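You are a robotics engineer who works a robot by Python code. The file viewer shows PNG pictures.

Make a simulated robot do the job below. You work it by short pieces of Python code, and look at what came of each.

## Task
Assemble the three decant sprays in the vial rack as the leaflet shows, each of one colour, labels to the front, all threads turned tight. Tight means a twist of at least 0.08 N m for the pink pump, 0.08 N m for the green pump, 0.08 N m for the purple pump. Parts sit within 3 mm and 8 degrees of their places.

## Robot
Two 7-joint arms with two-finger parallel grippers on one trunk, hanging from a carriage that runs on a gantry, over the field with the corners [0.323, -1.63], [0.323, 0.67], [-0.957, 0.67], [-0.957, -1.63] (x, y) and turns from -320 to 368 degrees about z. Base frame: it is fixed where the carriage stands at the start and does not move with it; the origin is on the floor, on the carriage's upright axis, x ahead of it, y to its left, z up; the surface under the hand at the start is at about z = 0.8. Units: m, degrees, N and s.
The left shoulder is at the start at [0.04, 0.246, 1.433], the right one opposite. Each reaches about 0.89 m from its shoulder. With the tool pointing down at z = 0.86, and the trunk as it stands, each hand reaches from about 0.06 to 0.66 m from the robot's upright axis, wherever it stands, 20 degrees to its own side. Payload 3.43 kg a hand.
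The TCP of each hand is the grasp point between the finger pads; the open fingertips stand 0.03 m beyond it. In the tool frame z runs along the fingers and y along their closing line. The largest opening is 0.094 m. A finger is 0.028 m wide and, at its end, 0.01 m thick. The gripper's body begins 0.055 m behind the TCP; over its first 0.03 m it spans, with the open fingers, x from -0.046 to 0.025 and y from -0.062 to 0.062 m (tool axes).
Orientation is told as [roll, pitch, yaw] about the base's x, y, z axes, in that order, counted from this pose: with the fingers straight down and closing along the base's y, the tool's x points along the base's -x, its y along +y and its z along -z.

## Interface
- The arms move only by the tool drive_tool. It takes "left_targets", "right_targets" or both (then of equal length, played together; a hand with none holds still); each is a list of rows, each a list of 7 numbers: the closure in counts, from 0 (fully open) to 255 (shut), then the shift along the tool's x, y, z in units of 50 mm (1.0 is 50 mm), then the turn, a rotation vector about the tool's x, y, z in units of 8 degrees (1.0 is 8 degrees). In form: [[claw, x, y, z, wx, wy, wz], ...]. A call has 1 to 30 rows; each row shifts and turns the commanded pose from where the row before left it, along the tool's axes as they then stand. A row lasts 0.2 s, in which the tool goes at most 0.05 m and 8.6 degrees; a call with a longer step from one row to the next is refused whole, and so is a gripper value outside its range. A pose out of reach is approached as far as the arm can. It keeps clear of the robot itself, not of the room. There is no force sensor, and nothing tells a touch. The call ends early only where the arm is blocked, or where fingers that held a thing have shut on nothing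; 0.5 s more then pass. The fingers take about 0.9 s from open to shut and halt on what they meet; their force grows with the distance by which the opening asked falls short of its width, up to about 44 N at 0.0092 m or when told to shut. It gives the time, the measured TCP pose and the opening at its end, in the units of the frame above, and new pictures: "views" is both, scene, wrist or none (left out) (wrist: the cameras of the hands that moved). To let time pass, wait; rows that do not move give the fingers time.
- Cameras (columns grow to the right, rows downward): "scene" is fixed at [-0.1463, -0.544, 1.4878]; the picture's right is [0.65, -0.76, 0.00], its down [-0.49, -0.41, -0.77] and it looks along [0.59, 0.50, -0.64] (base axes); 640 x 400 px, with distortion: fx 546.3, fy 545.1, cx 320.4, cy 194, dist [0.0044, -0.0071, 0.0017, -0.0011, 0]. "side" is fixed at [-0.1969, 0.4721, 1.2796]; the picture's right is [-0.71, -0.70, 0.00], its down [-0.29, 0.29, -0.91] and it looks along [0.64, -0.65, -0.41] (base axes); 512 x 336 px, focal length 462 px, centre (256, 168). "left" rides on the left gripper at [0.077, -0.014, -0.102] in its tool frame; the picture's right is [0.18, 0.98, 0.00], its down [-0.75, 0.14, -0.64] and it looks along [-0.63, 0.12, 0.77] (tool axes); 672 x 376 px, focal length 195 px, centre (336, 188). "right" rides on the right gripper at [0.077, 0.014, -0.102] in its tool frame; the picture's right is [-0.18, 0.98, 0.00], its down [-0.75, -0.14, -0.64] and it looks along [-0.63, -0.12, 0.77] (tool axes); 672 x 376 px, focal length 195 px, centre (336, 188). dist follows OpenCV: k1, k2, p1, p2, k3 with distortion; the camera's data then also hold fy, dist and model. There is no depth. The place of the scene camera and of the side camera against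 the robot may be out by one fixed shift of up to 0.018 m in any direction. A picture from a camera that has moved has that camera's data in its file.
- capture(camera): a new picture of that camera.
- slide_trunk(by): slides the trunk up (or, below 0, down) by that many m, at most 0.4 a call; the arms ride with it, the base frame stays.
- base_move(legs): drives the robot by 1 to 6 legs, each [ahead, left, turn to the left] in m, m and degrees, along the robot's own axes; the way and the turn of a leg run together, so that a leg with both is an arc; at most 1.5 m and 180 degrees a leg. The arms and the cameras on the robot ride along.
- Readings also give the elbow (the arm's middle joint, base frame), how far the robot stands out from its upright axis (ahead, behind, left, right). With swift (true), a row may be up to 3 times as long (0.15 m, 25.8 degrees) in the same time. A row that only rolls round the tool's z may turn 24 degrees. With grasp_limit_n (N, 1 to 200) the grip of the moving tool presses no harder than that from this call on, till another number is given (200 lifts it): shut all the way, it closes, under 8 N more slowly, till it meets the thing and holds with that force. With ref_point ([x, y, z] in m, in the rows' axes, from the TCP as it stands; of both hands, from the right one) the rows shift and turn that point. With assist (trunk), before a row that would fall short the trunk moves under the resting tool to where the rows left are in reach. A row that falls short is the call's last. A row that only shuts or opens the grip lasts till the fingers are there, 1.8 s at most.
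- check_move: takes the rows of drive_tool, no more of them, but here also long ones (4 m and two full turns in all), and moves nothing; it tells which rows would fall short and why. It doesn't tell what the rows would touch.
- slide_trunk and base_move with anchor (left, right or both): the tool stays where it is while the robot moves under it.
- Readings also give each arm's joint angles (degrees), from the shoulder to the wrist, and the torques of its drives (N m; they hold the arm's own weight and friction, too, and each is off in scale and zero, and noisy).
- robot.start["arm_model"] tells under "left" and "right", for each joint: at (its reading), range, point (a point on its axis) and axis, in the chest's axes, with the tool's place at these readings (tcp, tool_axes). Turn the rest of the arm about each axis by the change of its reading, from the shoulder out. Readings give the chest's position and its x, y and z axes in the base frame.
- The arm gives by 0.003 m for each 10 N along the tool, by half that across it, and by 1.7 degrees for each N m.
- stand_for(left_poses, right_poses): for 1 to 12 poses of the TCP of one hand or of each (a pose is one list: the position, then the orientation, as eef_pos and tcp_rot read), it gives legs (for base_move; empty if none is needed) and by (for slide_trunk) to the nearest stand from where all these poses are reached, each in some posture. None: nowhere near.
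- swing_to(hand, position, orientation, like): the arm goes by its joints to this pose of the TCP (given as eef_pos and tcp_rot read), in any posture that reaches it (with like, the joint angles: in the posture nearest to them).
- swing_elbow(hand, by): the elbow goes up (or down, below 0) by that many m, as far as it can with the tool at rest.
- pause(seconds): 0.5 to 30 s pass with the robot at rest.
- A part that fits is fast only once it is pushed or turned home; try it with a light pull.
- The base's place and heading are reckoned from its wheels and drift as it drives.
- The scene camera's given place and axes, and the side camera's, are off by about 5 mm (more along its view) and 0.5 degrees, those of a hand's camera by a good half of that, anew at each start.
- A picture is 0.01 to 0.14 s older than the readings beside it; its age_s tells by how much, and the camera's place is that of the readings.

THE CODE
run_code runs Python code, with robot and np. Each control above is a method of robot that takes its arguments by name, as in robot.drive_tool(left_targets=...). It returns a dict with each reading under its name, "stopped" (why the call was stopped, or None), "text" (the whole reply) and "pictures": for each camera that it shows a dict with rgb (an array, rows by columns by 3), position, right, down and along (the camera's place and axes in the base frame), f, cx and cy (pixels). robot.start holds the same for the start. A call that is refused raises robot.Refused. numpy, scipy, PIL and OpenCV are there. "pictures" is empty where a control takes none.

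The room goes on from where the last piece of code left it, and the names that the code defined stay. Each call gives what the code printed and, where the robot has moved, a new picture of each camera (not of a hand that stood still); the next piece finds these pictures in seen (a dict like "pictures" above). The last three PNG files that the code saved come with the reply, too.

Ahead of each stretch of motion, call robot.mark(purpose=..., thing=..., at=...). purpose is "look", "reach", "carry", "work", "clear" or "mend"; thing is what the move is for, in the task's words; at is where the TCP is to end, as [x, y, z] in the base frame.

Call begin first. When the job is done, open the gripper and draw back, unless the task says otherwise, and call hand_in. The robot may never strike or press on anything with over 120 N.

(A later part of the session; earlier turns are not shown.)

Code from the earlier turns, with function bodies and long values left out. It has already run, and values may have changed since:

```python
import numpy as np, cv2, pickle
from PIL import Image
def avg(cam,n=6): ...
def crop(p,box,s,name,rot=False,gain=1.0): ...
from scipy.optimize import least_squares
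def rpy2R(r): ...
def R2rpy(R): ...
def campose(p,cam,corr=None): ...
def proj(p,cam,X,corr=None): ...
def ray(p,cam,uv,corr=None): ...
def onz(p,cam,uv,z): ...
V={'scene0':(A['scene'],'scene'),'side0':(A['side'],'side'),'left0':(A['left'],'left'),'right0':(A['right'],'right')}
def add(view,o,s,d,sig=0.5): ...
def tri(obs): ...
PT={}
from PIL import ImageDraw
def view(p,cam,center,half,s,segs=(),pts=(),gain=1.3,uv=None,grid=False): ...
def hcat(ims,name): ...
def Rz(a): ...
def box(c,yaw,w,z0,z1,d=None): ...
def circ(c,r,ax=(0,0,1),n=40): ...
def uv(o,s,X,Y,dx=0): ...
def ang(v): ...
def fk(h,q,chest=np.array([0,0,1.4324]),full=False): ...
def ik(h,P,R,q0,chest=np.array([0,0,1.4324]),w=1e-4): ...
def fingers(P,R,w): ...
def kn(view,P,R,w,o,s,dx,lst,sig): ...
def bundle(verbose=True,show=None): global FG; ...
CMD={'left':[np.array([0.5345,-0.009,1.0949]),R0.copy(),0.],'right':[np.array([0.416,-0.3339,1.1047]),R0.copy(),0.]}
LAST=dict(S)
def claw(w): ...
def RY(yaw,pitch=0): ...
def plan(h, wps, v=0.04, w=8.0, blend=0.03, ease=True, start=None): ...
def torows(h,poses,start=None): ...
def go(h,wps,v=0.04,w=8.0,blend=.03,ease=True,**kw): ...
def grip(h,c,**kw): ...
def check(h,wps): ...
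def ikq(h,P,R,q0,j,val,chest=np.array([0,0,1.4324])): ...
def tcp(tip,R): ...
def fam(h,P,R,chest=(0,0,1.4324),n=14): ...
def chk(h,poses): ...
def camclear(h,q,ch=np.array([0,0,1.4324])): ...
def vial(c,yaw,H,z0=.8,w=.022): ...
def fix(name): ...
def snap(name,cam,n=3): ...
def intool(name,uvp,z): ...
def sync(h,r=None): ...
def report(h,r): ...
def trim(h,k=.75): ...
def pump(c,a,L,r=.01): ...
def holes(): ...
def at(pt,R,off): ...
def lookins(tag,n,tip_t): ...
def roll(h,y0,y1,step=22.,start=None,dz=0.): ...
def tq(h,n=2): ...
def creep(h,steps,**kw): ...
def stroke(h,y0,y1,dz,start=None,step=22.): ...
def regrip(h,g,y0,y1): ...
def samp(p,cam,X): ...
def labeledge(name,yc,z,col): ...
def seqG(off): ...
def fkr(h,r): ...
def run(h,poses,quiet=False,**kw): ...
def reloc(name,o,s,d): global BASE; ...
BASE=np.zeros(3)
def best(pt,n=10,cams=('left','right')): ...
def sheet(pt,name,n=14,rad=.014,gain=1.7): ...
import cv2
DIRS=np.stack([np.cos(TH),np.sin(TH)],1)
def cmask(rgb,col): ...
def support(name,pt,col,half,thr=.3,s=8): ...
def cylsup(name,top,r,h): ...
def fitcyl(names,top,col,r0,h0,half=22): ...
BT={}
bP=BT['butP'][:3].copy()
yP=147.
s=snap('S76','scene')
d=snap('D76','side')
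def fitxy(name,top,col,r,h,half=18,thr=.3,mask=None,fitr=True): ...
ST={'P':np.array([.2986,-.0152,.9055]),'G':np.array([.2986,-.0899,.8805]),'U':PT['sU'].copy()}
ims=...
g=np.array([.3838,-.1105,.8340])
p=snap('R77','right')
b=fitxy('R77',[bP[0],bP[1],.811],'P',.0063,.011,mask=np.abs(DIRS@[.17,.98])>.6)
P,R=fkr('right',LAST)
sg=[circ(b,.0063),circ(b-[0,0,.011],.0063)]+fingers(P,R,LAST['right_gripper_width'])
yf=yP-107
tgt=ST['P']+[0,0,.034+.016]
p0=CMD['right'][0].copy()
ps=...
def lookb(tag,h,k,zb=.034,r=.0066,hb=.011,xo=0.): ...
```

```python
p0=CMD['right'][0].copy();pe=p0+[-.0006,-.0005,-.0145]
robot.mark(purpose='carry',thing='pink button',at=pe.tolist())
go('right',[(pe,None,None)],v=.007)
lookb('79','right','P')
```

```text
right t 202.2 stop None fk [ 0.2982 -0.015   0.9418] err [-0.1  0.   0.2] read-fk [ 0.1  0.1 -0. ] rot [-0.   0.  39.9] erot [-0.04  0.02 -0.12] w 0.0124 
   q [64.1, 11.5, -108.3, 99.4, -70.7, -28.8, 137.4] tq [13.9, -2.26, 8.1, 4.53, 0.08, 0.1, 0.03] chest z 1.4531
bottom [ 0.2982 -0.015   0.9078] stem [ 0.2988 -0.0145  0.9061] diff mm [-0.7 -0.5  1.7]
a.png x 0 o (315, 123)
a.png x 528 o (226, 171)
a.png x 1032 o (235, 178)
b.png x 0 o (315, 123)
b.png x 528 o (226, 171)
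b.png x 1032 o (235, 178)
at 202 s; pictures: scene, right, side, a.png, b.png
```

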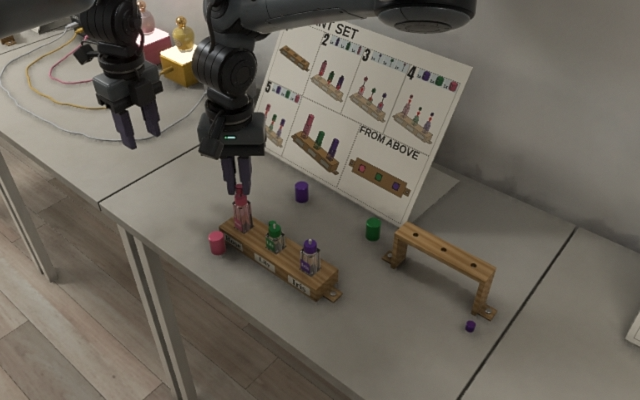

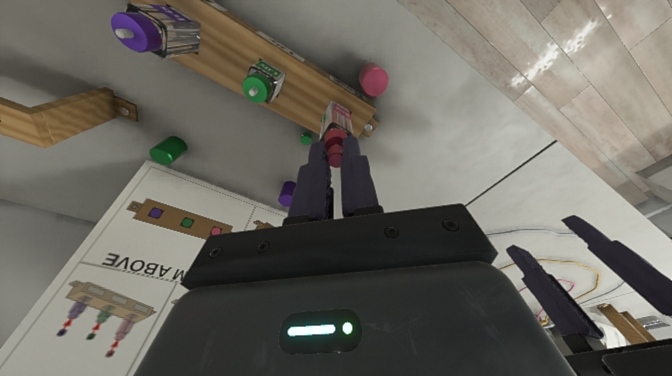

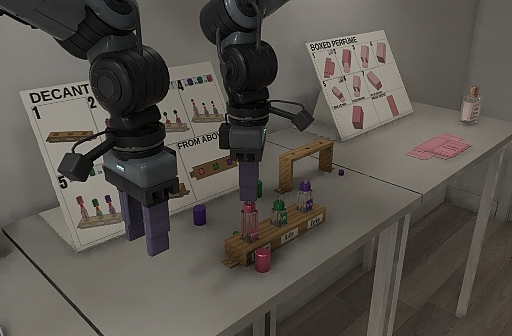

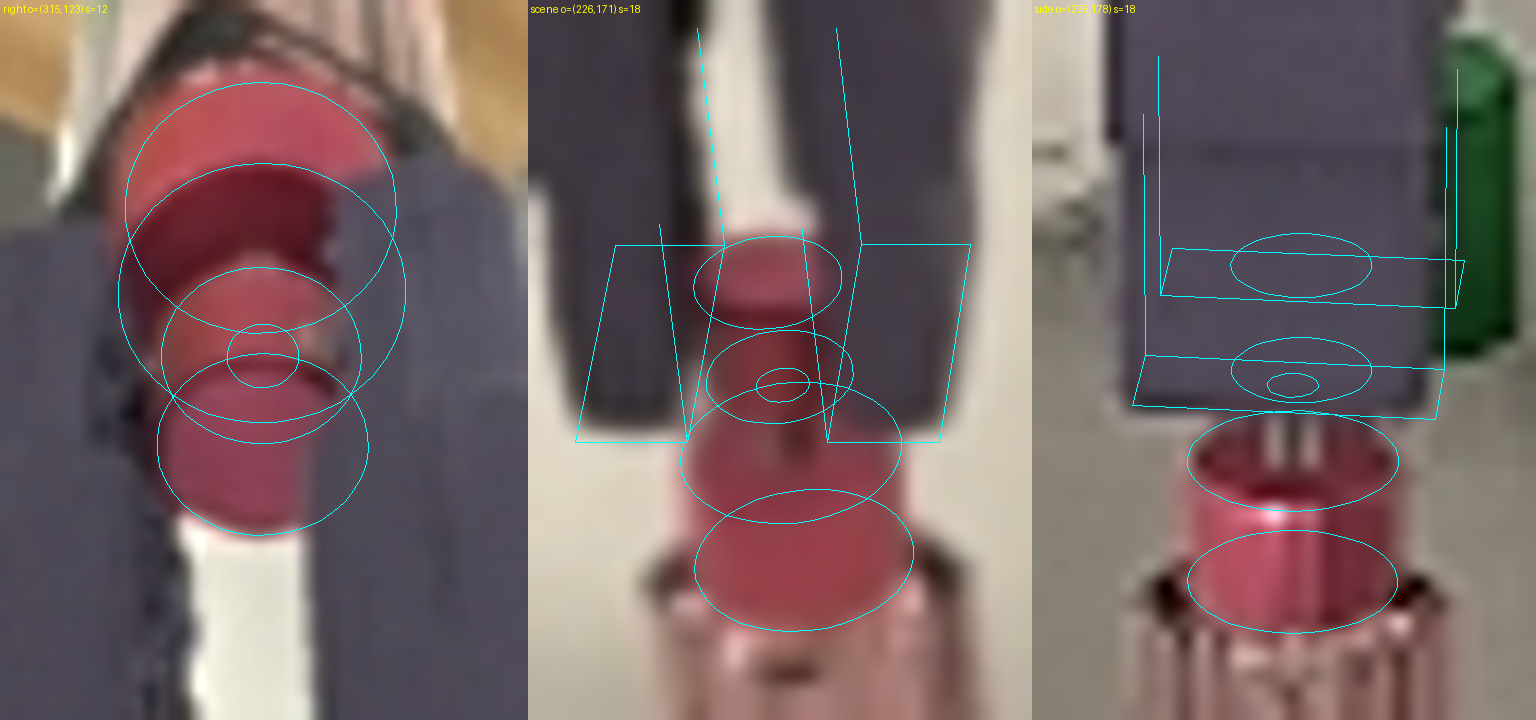

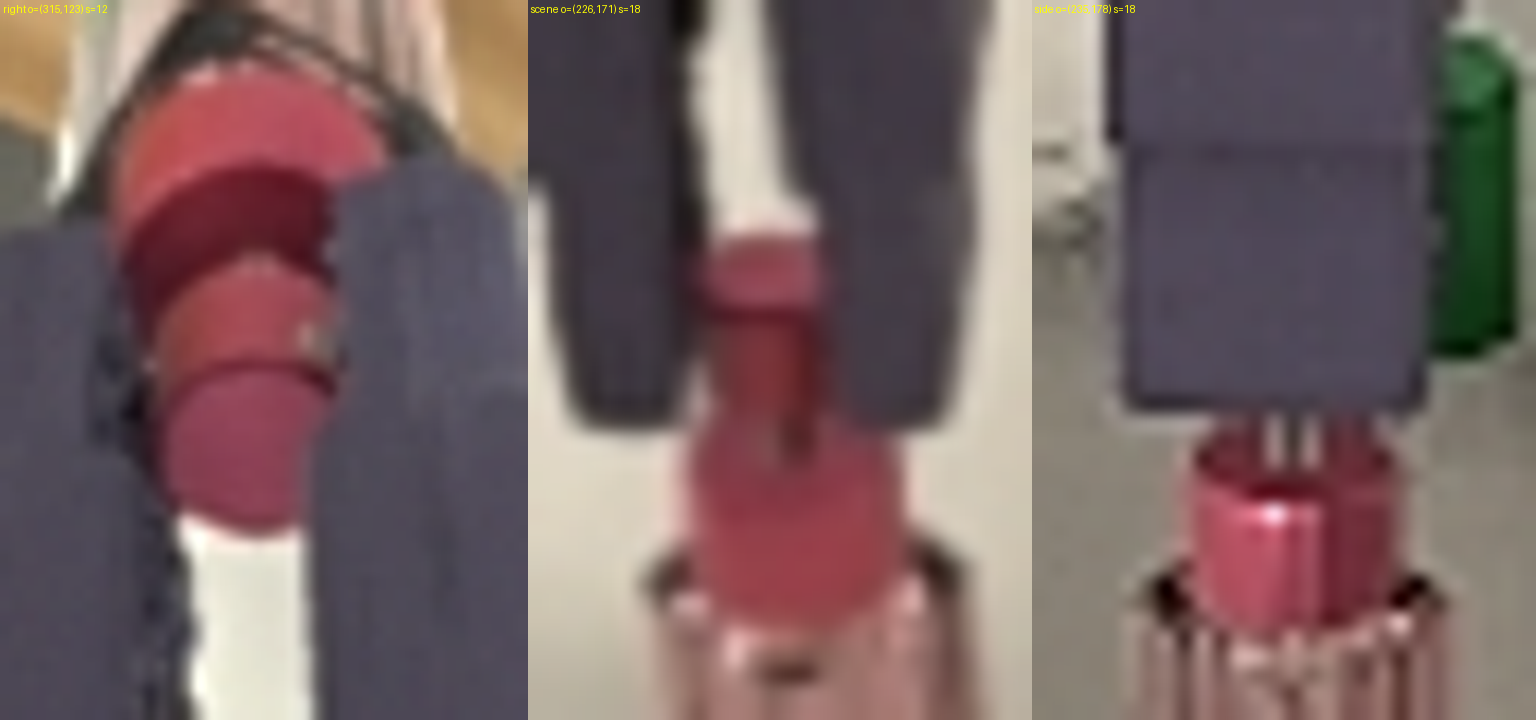

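```python
def down(h,dz,v=.003,**kw):
    return go(h,[(CMD[h][0]-[0,0,dz],None,None)],v=v,ease=False,**kw)
robot.mark(purpose='work',thing='pink button',at=(CMD['right'][0]-[0,0,.009]).tolist())
r=down('right',.006)
if fkr('right',r)[0][2]-CMD['right'][0][2]<.002:
    r=down('right',.004)
lookb('80','right','P')
```

```text
right t 202.8 stop None fk [ 0.2985 -0.0155  0.937 ] err [ 0.2 -0.5  1.4] read-fk [-0.1  0.8 -1.3] rot [-0.  0. 40.] erot [-0.04  0.02 -0.01] w 0.0124 
   q [63.7, 11.5, -108.6, 98.7, -70.0, -29.0, 136.5] tq [13.21, -1.76, 7.39, 3.29, 0.16, -0.01, -0.01] chest z 1.4532
right t 203.5 stop None fk [ 0.2979 -0.0146  0.9356] err [-0.4  0.4  4. ] read-fk [ 2.  -0.3 -0.2] rot [ 0.2  0.1 40. ] erot [0.04 0.21 0.04] w 0.0125 
   q [63.5, 11.4, -108.6, 98.4, -69.8, -28.9, 136.2] tq [12.01, -2.17, 5.93, 2.33, 0.2, -0.27, 0.07] chest z 1.4533
bottom [ 0.2978 -0.0146  0.9016] stem [ 0.2988 -0.0145  0.9061] diff mm [-1.1 -0.1 -4.5]
a.png x 0 o (314, 127)
a.png x 528 o (226, 171)
a.png x 1032 o (235, 178)
b.png x 0 o (314, 127)
b.png x 528 o (226, 171)
b.png x 1032 o (235, 178)
at 203 s; pictures: scene, right, side, a.png, b.png
```

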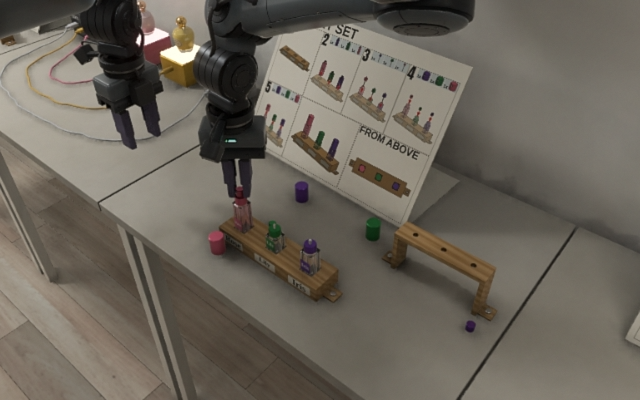

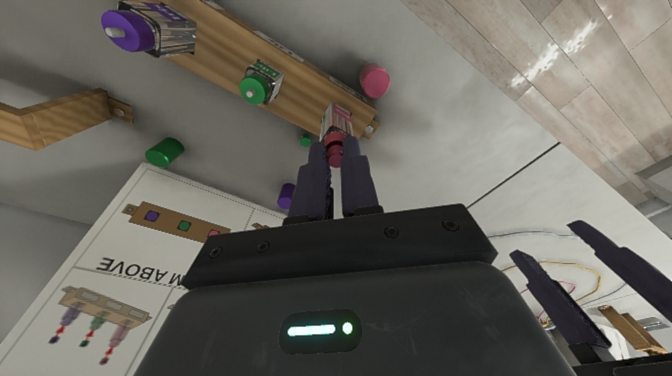

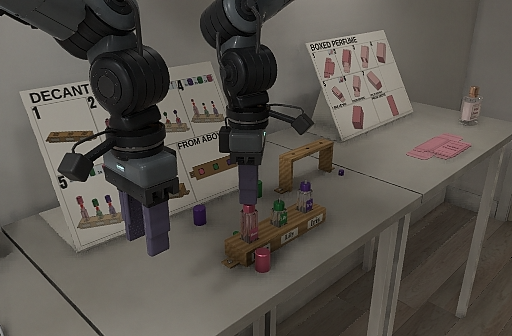

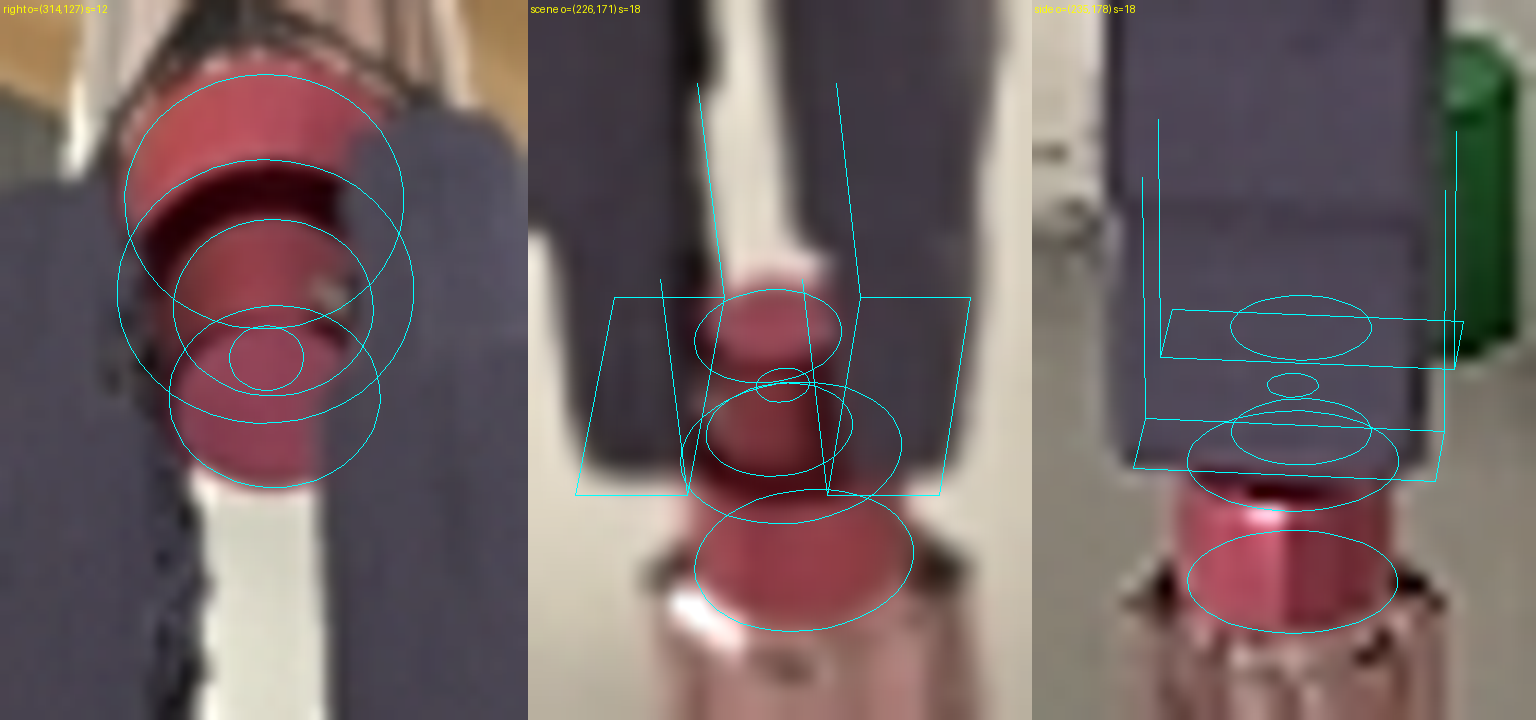

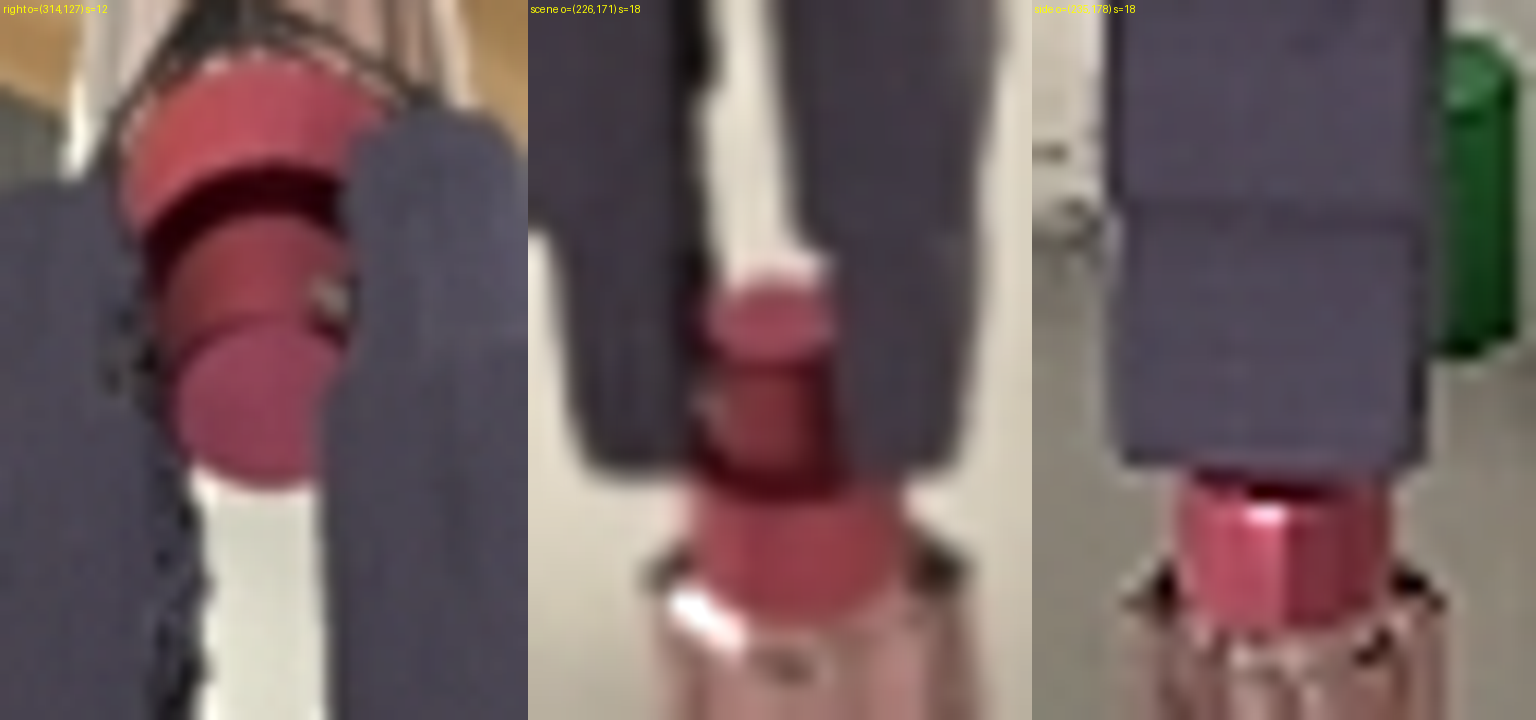

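```python
robot.mark(purpose='work',thing='pink button',at=(CMD['right'][0]-[0,0,.004]).tolist())
r=down('right',.004,v=.002)
lookb('81','right','P')
```

```text
right t 204.1 stop None fk [ 0.2988 -0.0152  0.9319] err [ 0.5 -0.2  4.2] read-fk [1.5 2.  0.4] rot [ 0.1  0.1 39.9] erot [-0.    0.13 -0.11] w 0.0129 
   q [63.2, 11.4, -108.8, 97.8, -69.3, -29.1, 135.7] tq [11.47, -1.62, 5.3, 1.93, 0.28, -0.19, -0.02] chest z 1.4532
bottom [ 0.2987 -0.0152  0.8979] stem [ 0.2988 -0.0145  0.9061] diff mm [-0.2 -0.7 -8.3]
a.png x 0 o (316, 129)
a.png x 528 o (226, 171)
a.png x 1032 o (235, 178)
b.png x 0 o (316, 129)
b.png x 528 o (226, 171)
b.png x 1032 o (235, 178)
at 204 s; pictures: scene, right, side, a.png, b.png
```

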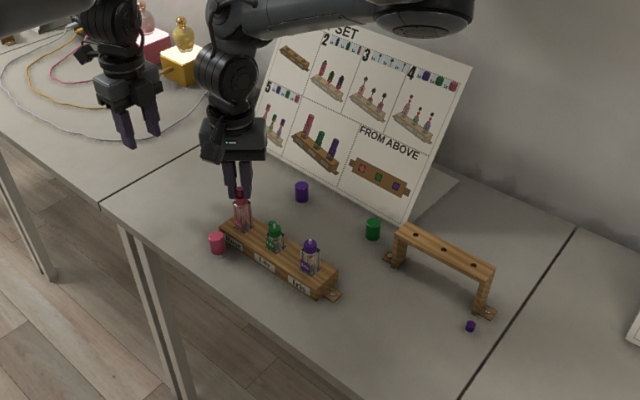

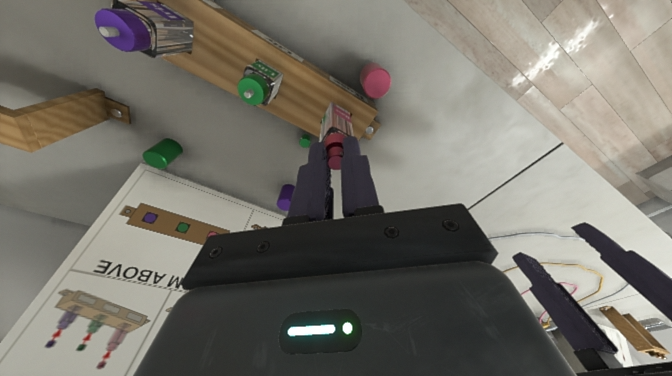

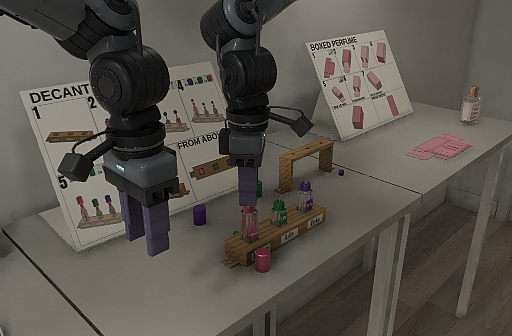

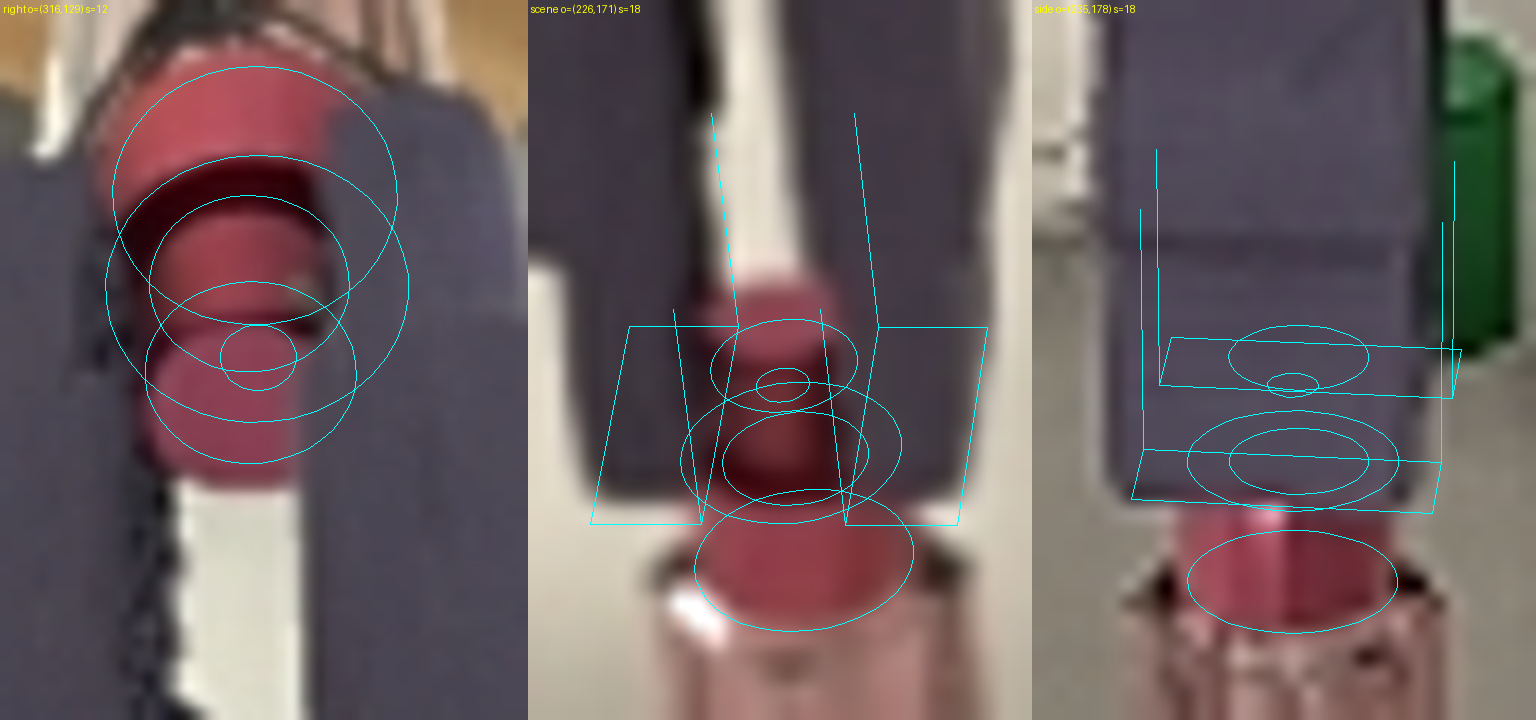

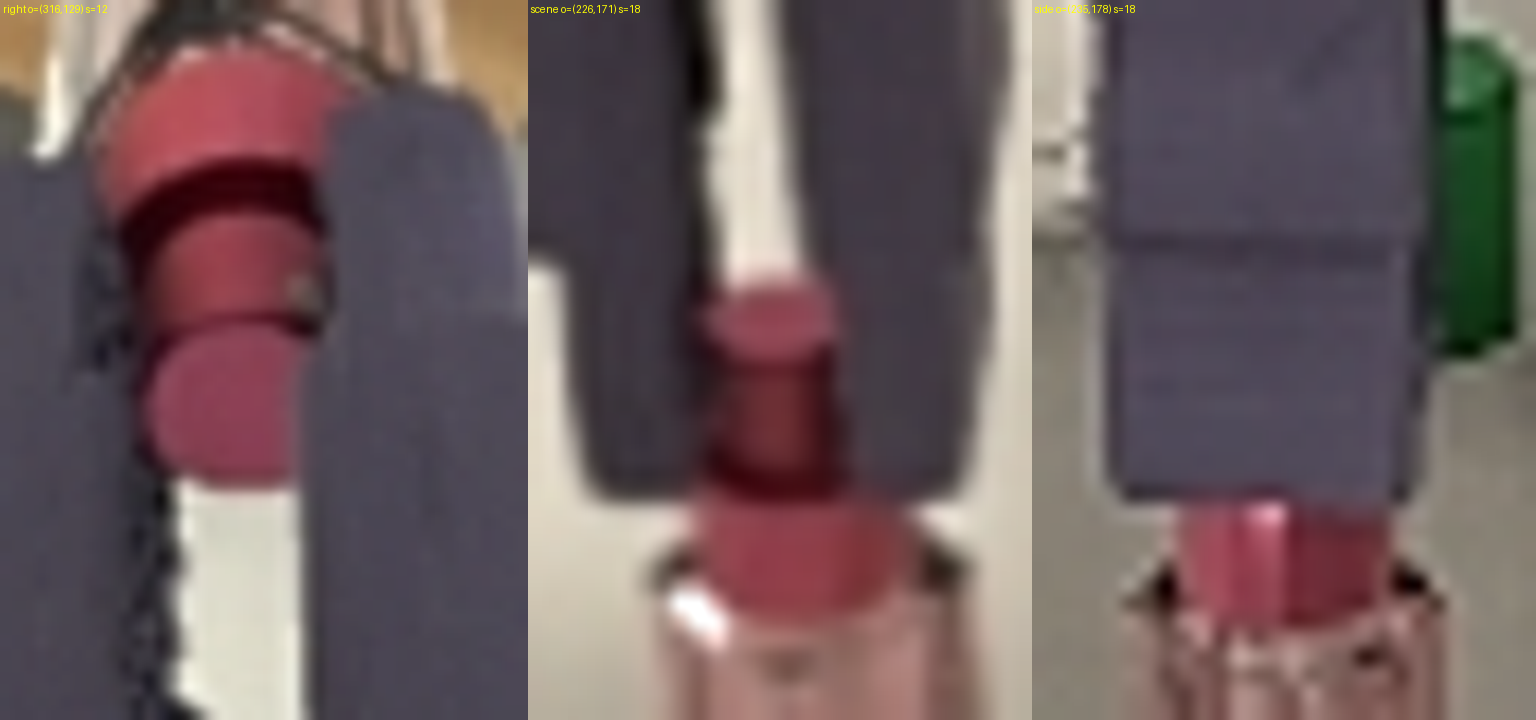

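```python
A=PT['lBL'];B=PT['lBR'];ex=(B-A)/np.linalg.norm(B-A);w=PT['lG']-A;ey=w-ex*(w@ex);ey/=np.linalg.norm(ey);print(ex,ey)
def rect(name,u0,u1,v0,v1,s=4000):
    p,cam=V[name];us=np.arange(u0,u1,1/s);vs=np.arange(v1,v0,-1/s);U,W=np.meshgrid(us,vs)
    q=proj(p,cam,A+U.ravel()[:,None]*ex+W.ravel()[:,None]*ey).astype(np.float32)-.5
    im=cv2.remap(p['rgb'].astype(np.float32),q[:,0].reshape(U.shape),q[:,1].reshape(U.shape),cv2.INTER_CUBIC)
    im=Image.fromarray(np.clip(im*1.3,0,255).astype(np.uint8));ImageDraw.Draw(im).text((3,3),name,fill=(255,0,0));return im
c5=A+.07*ex+.07*ey
bb=best(c5,12);print(bb)
ims=[rect(k,.0,.145,.01,.145,2700) for _,k,_,_ in bb]
hcat(ims[:4],'a.png');hcat(ims[4:8],'b.png');hcat(ims[8:],'c.png')
```

```text
[-0.0453 -0.999   0.0034] [ 0.4987 -0.0197  0.8666]
[(np.float64(0.16969700890867576), 'R42', np.float64(-164.37638002866868), np.float64(40.4619942988257)), (np.float64(0.19346569084382742), 'L11', np.float64(174.8460227311767), np.float64(17.06049298042915)), (np.float64(0.2212104217038216), 'L10', np.float64(174.7519831908729), np.float64(22.445137205165846)), (np.float64(0.22953173158773485), 'R31', np.float64(-139.07708589183673), np.float64(18.528330000112998)), (np.float64(0.299075240876361), 'right0', np.float64(-113.89568899004824), np.float64(34.57880036202458)), (np.float64(0.31795582587431936), 'left0', np.float64(-118.74189008798395), np.float64(61.907045697733764)), (np.float64(0.34404306595921375), 'R1', np.float64(-113.9631942521751), np.float64(38.90956405473624)), (np.float64(0.4510215582106107), 'R66', np.float64(-143.07805318656372), np.float64(7.945024771891522)), (np.float64(0.4510215582106107), 'R67', np.float64(-143.07805318656372), np.float64(7.945024771891522)), (np.float64(0.4562799656038697), 'R70', np.float64(-142.88855024448165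), np.float64(2.0321343916319075)), (np.float64(0.45640853137427323), 'R69', np.float64(-142.94071546241105), np.float64(2.155075535899052)), (np.float64(0.45683187631729477), 'R68', np.float64(-142.99182170371773), np.float64(2.550088629082816))]
a.png x 0 o None
a.png x 392 o None
a.png x 784 o None
a.png x 1176 o None
b.png x 0 o None
b.png x 392 o None
b.png x 784 o None
b.png x 1176 o None
c.png x 0 o None
c.png x 392 o None
c.png x 784 o None
c.png x 1176 o None
at 204 s; pictures: a.png, b.png, c.png
```

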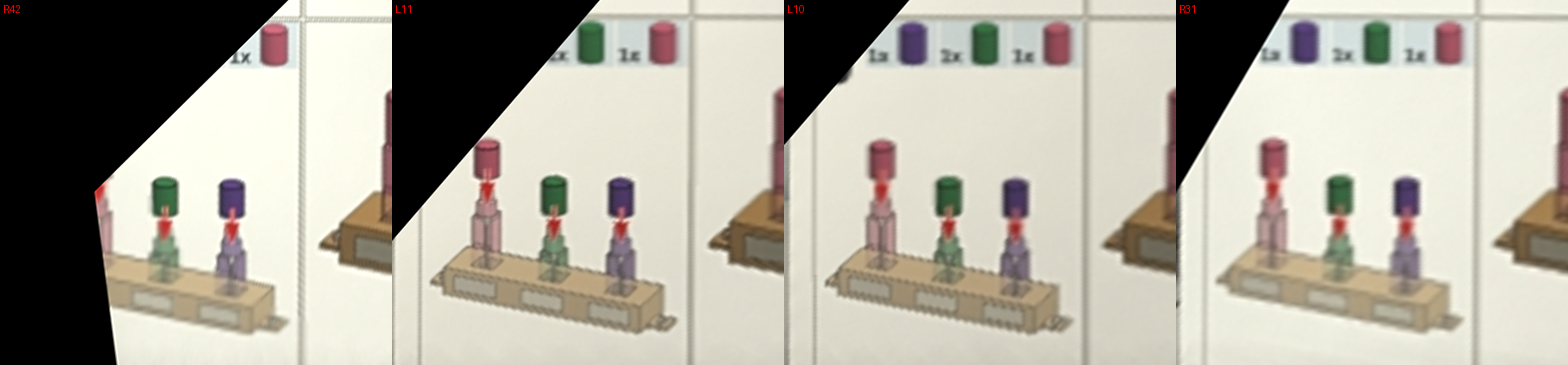

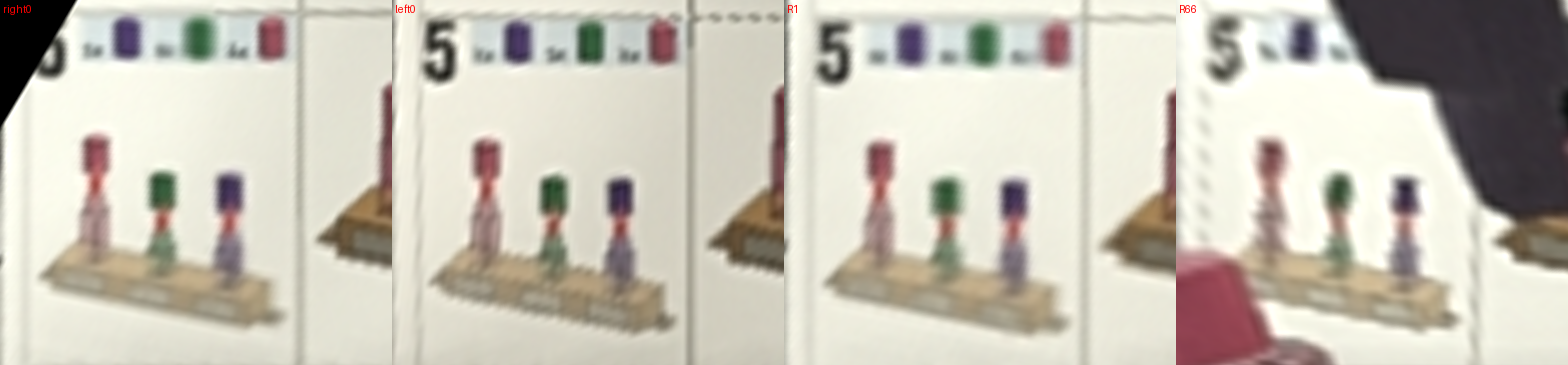

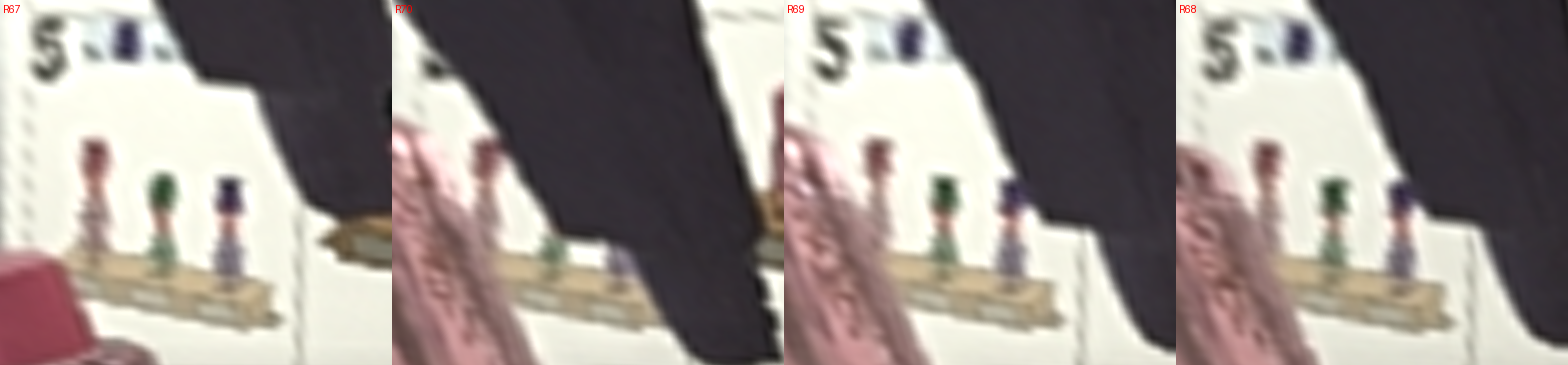

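```python
robot.mark(purpose='work',thing='pink button',at=(CMD['right'][0]-[0,0,.003]).tolist())
p0,R_,c_=CMD['right']
run('right',[(p0,R_,255),(p0-[0,0,.001],R_,255),(p0-[0,0,.003],R_,255)],grasp_limit_n=38)
s1=snap('S82','scene');d1=snap('D82','side');r1=snap('R82','right')
z=fkr('right',LAST)[0][2]
up=CMD['right'][0].copy();up[2]=z+.005
robot.mark(purpose='work',thing='pink button',at=up.tolist())
go('right',[(up,None,None)],v=.004,ease=False)
s2=snap('S83','scene');d2=snap('D83','side');r2=snap('R83','right')
t=ST['P'];sg=[circ(t-[0,0,.021],.01),circ(t+[0,0,.007],.0066)]
hcat([view(x,'scene',t-[0,0,.005],(14,24),14,sg,gain=1.7) for x in (V['S81'][0],s1,s2)],'a.png')
hcat([view(x,'side',t-[0,0,.005],(14,24),14,sg,gain=1.7) for x in (V['D81'][0],d1,d2)],'b.png')
```

```text
right t 204.9 stop None fk [ 0.2994 -0.0137  0.9323] err [1.2 1.3 7.6] read-fk [ 1.   0.8 -0.2] rot [ 0.2 -0.1 40. ] erot [ 0.16  0.06 -0.  ] w 0.0125 
   q [63.2, 11.3, -108.7, 97.7, -69.2, -29.1, 135.5] tq [9.8, -0.34, 3.69, 1.04, 0.52, -0.32, 0.03] chest z 1.4534
right t 206.1 stop None fk [ 0.2988 -0.0151  0.9385] err [ 0.6 -0.1  1.2] read-fk [0.9 1.3 0.4] rot [ 0.1 -0.1 39.9] erot [ 0.14  0.02 -0.1 ] w 0.0125 
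   q [63.6, 11.7, -108.2, 98.9, -70.2, -29.1, 136.5] tq [14.15, -2.57, 7.77, 4.23, -0.12, 0.24, 0.03] chest z 1.4531
a.png x 0 o (226, 171)
a.png x 392 o (226, 171)
a.png x 784 o (226, 171)
b.png x 0 o (235, 178)
b.png x 392 o (235, 178)
b.png x 784 o (235, 178)
at 206 s; pictures: scene, right, side, a.png, b.png
```

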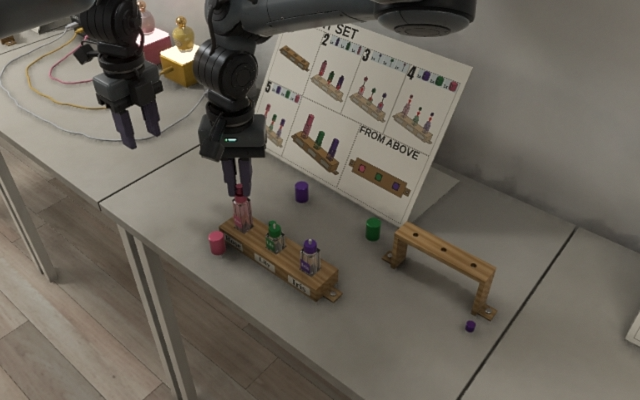

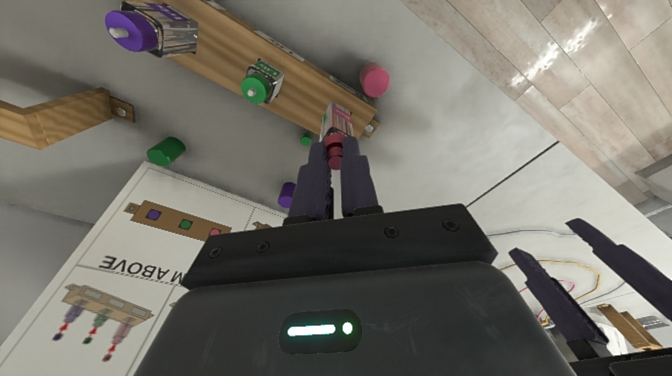

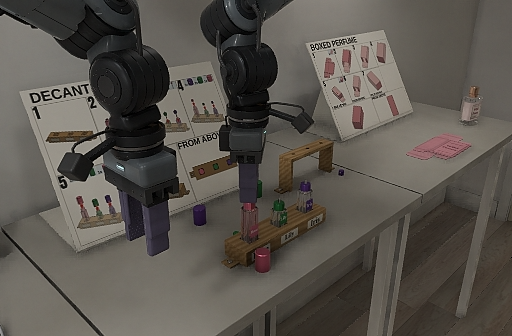

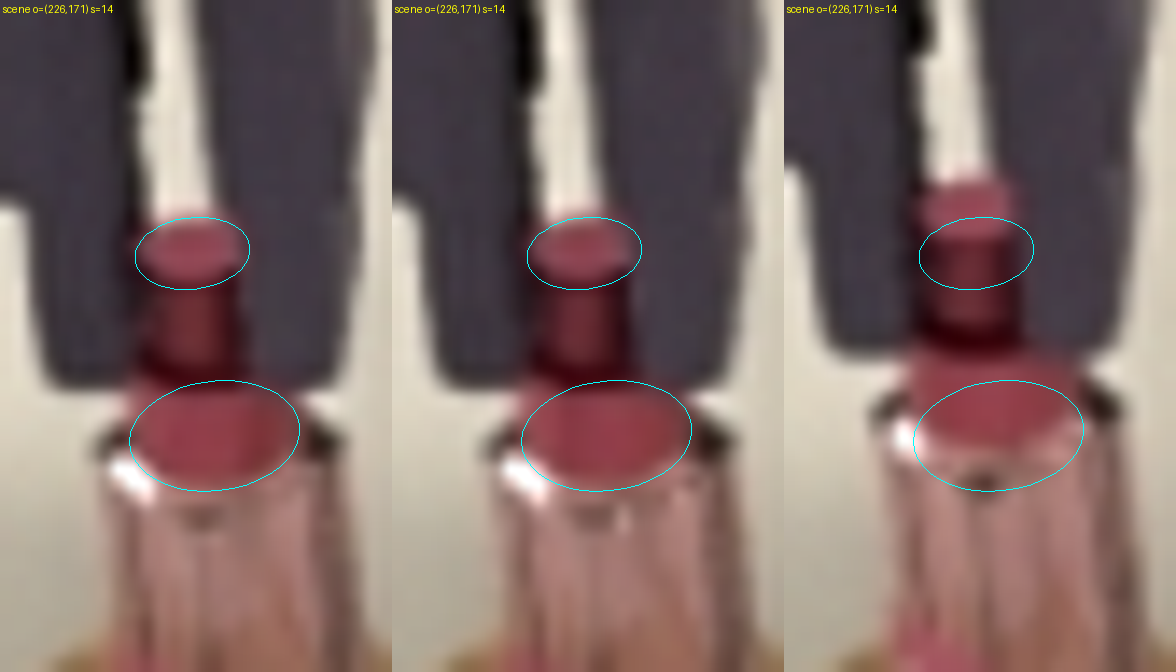

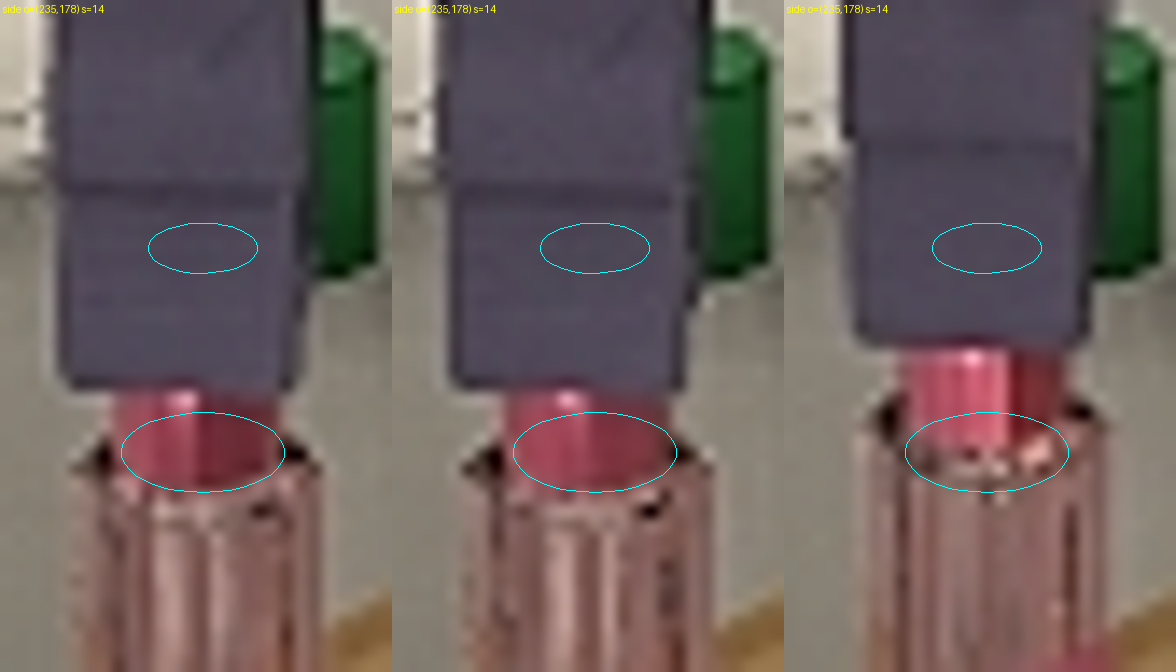

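```python
bU=BT['butU'][:3].copy();bG=BT['butG'][:3].copy()
def box(x0,x1,y0,y1,z): return [[x0,y0,z],[x1,y0,z],[x1,y1,z],[x0,y1,z],[x0,y0,z]]
sg=[box(.408,.438,-.25,-.40,.88),box(.408,.438,-.25,-.40,.80)]+fingers([bU[0],bU[1],.834],RY(-14),.022)
hcat([view(s2,'scene',[.41,-.39,.84],(45,45),6,sg,gain=1.7),view(V['R40'][0],'right',[.41,-.39,.84],(90,90),3,sg,gain=1.5),view(V['R61'][0],'right',[.41,-.39,.84],(90,90),3,sg,gain=1.5)],'a.png')
check('right',[([.30,-.02,.955],RY(40),claw(.026)),([.37,-.38,.94],RY(-10),None),([bU[0],bU[1],.834],RY(-14),None)])
check('left',[([.33,.06,.965],RY(-30),claw(.026)),([bG[0],bG[1],.94],RY(5),None),([bG[0],bG[1],.834],RY(5),None),([bG[0],bG[1],.90],RY(5),None),([.2986,-.09,.93],RY(-60),None),([.2986,-.09,.90],RY(-60),None)])
print(LAST['left_joint angles'],LAST['left_elbow'],LAST['right_elbow'])
print([(j['range']) for j in robot.start['arm_model']['left']['joints']] if 'joints' in robot.start['arm_model']['left'] else robot.start['arm_model']['left'].keys())
```

```text
a.png x 0 o (429, 248)
a.png x 540 o (266, 37)
a.png x 1080 o (121, 88)
every row is in reach
left hand would fall short: row 2, 3, 4, 5, 6 (row 2: the arm would meet the other arm; short by 0.097 m and 35.0 degrees; the last pose is in reach with the trunk moved by -0.4 m; with assist the robot looks for a place from which the rows are in reach)
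[72.0, 43.3, -119.5, 121.7, -58.8, -32.5, 72.7] [0.2881, 0.4609, 1.3557] [0.3391, -0.2858, 1.2936]
dict_keys(['at', 'range', 'point', 'axis', 'slides', 'tcp', 'tool_axes'])
at 206 s; pictures: scene, side, a.png
```

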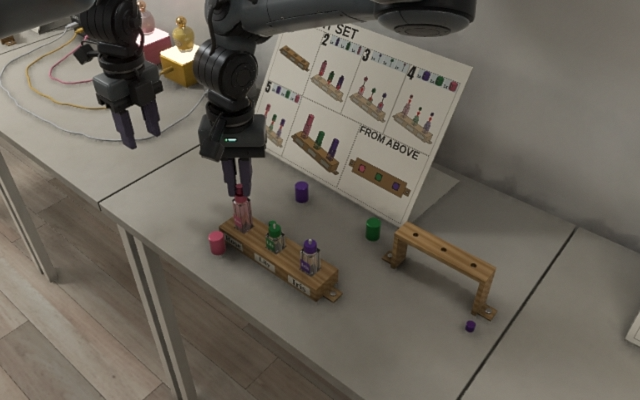

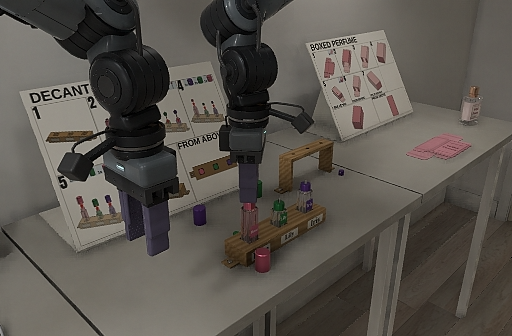

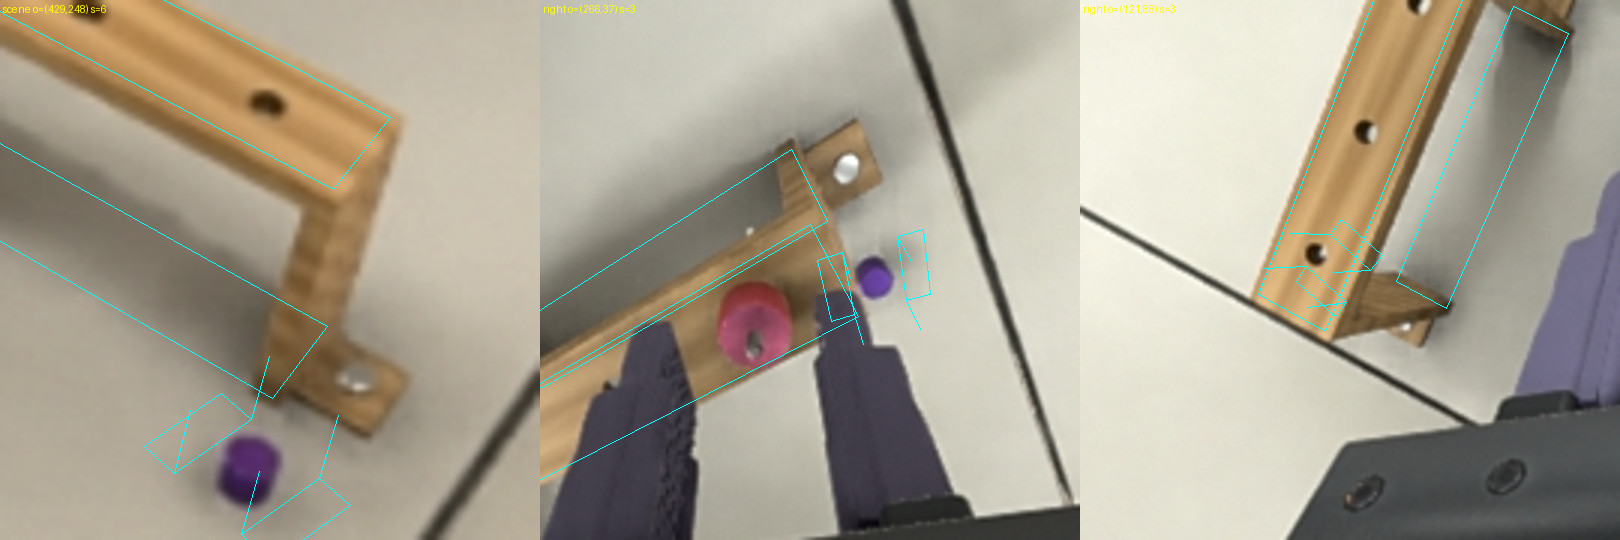

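```python
def pad2(L,R_,dl=0,dr=0):
    L=[tuple(CMD['left'])]*dl+list(L);R_=[tuple(CMD['right'])]*dr+list(R_);n=max(len(L),len(R_))
    return L+[L[-1]]*(n-len(L)),R_+[R_[-1]]*(n-len(R_))
def chk2(L,R_):
    t=robot.check_move(left_targets=torows('left',L),right_targets=torows('right',R_))['text'];print(len(L),t);return t.startswith('every')
def run2(L,R_,**kw):
    r=robot.drive_tool(left_targets=torows('left',L),right_targets=torows('right',R_),**kw);r['base']=BASE
    CMD['left']=list(L[-1]);CMD['right']=list(R_[-1]);LAST.update(r)
    for h in('left','right'): report(h,r)
    if r['stopped']:
        sync('left',r);sync('right',r);raise RuntimeError('stopped')
    return r
pe=CMD['right'][0]-[0,0,.0058]
robot.mark(purpose='carry',thing='pink vial',at=pe.tolist())
run('right',plan('right',[(pe,None,None)],v=.003,ease=False))
robot.mark(purpose='clear',thing='pink button',at=pe.tolist())
grip('right',claw(.026))
yU=-10.;yG=6.
tU=np.array([bU[0],bU[1],.852]);tG=np.array([bG[0],bG[1],.866])
PR=plan('right',[(pe+[0,0,.03],None,None),([.372,-.385,.94],RY(yU),claw(.024)),([bU[0],bU[1],.90],None,None),(tU,None,None)],v=.042,blend=.015)
PL=plan('left',[([.35,.03,.965],RY(-12),claw(.026)),([bG[0],bG[1],.935],RY(yG),claw(.024)),(tG,None,None)],v=.03,blend=.02)
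L_,R_=pad2(PL,PR,dl=2)
if chk2(L_,R_):
    robot.mark(purpose='reach',thing='green button and purple button',at=tG.tolist())
    run2(L_,R_)
    pl=snap('L84','left');pr=snap('R84','right');s=snap('S84','scene');d=snap('D84','side')
    ims=[]
    for h,p,b in(('left',pl,bG),('right',pr,bU)):
        P,R=fkr(h,LAST);sg=[circ(b,.0065),circ(b-[0,0,.011],.0065)]+fingers(P,R,LAST[h+'_gripper_width'])
        ims.append(view(p,h,b,(44,40),8,sg,gain=1.6))
    hcat(ims,'a.png')
```

```text
right t 206.8 stop None fk [ 0.2978 -0.0154  0.9322] err [-0.4 -0.3  0.7] read-fk [1.1 0.6 0. ] rot [ 0.1 -0.1 40. ] erot [0.11 0.   0.02] w 0.0125 
   q [63.0, 11.6, -108.6, 98.1, -69.4, -29.5, 135.6] tq [13.46, -2.21, 7.57, 4.3, -0.02, 0.18, -0.03] chest z 1.4531
right t 207.6 stop None fk [ 0.2982 -0.0148  0.9326] err [-0.1  0.3  1.1] read-fk [ 0.7 -0.1 -0.3] rot [ 0.1 -0.1 40. ] erot [ 0.2  -0.02 -0.03] w 0.0263 
   q [63.0, 11.6, -108.5, 98.1, -69.4, -29.5, 135.6] tq [13.95, -3.04, 8.19, 3.88, -0.1, 0.23, 0.05] chest z 1.4531
18 every row is in reach
left t 211.6 stop None fk [ 0.3499 -0.0323  0.8656] err [-0.3 -1.5 -0.4] read-fk [-0.1  0.5  1.3] rot [-0.2  0.1  5.8] erot [-0.21  0.11 -0.15] w 0.0252 
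   q [52.8, 2.6, -101.0, 70.4, -64.3, -30.4, 160.0] tq [16.34, -5.11, 8.53, 5.38, 0.0, -0.53, 0.11] chest z 1.4544
right t 211.6 stop None fk [ 0.3801 -0.4076  0.8517] err [ 0.8 -0.5 -0.3] read-fk [1.2 0.3 0.6] rot [-0.1  0.2 -9.9] erot [-0.05  0.23  0.09] w 0.0236 
   q [58.0, 55.6, -109.3, 81.6, -42.2, -11.2, 124.4] tq [12.17, 5.18, 6.36, 1.24, 0.04, 0.2, -0.01] chest z 1.4544
a.png x 0 o (292, 104)
a.png x 704 o (293, 108)
at 212 s; pictures: scene, right, left, side, a.png
```

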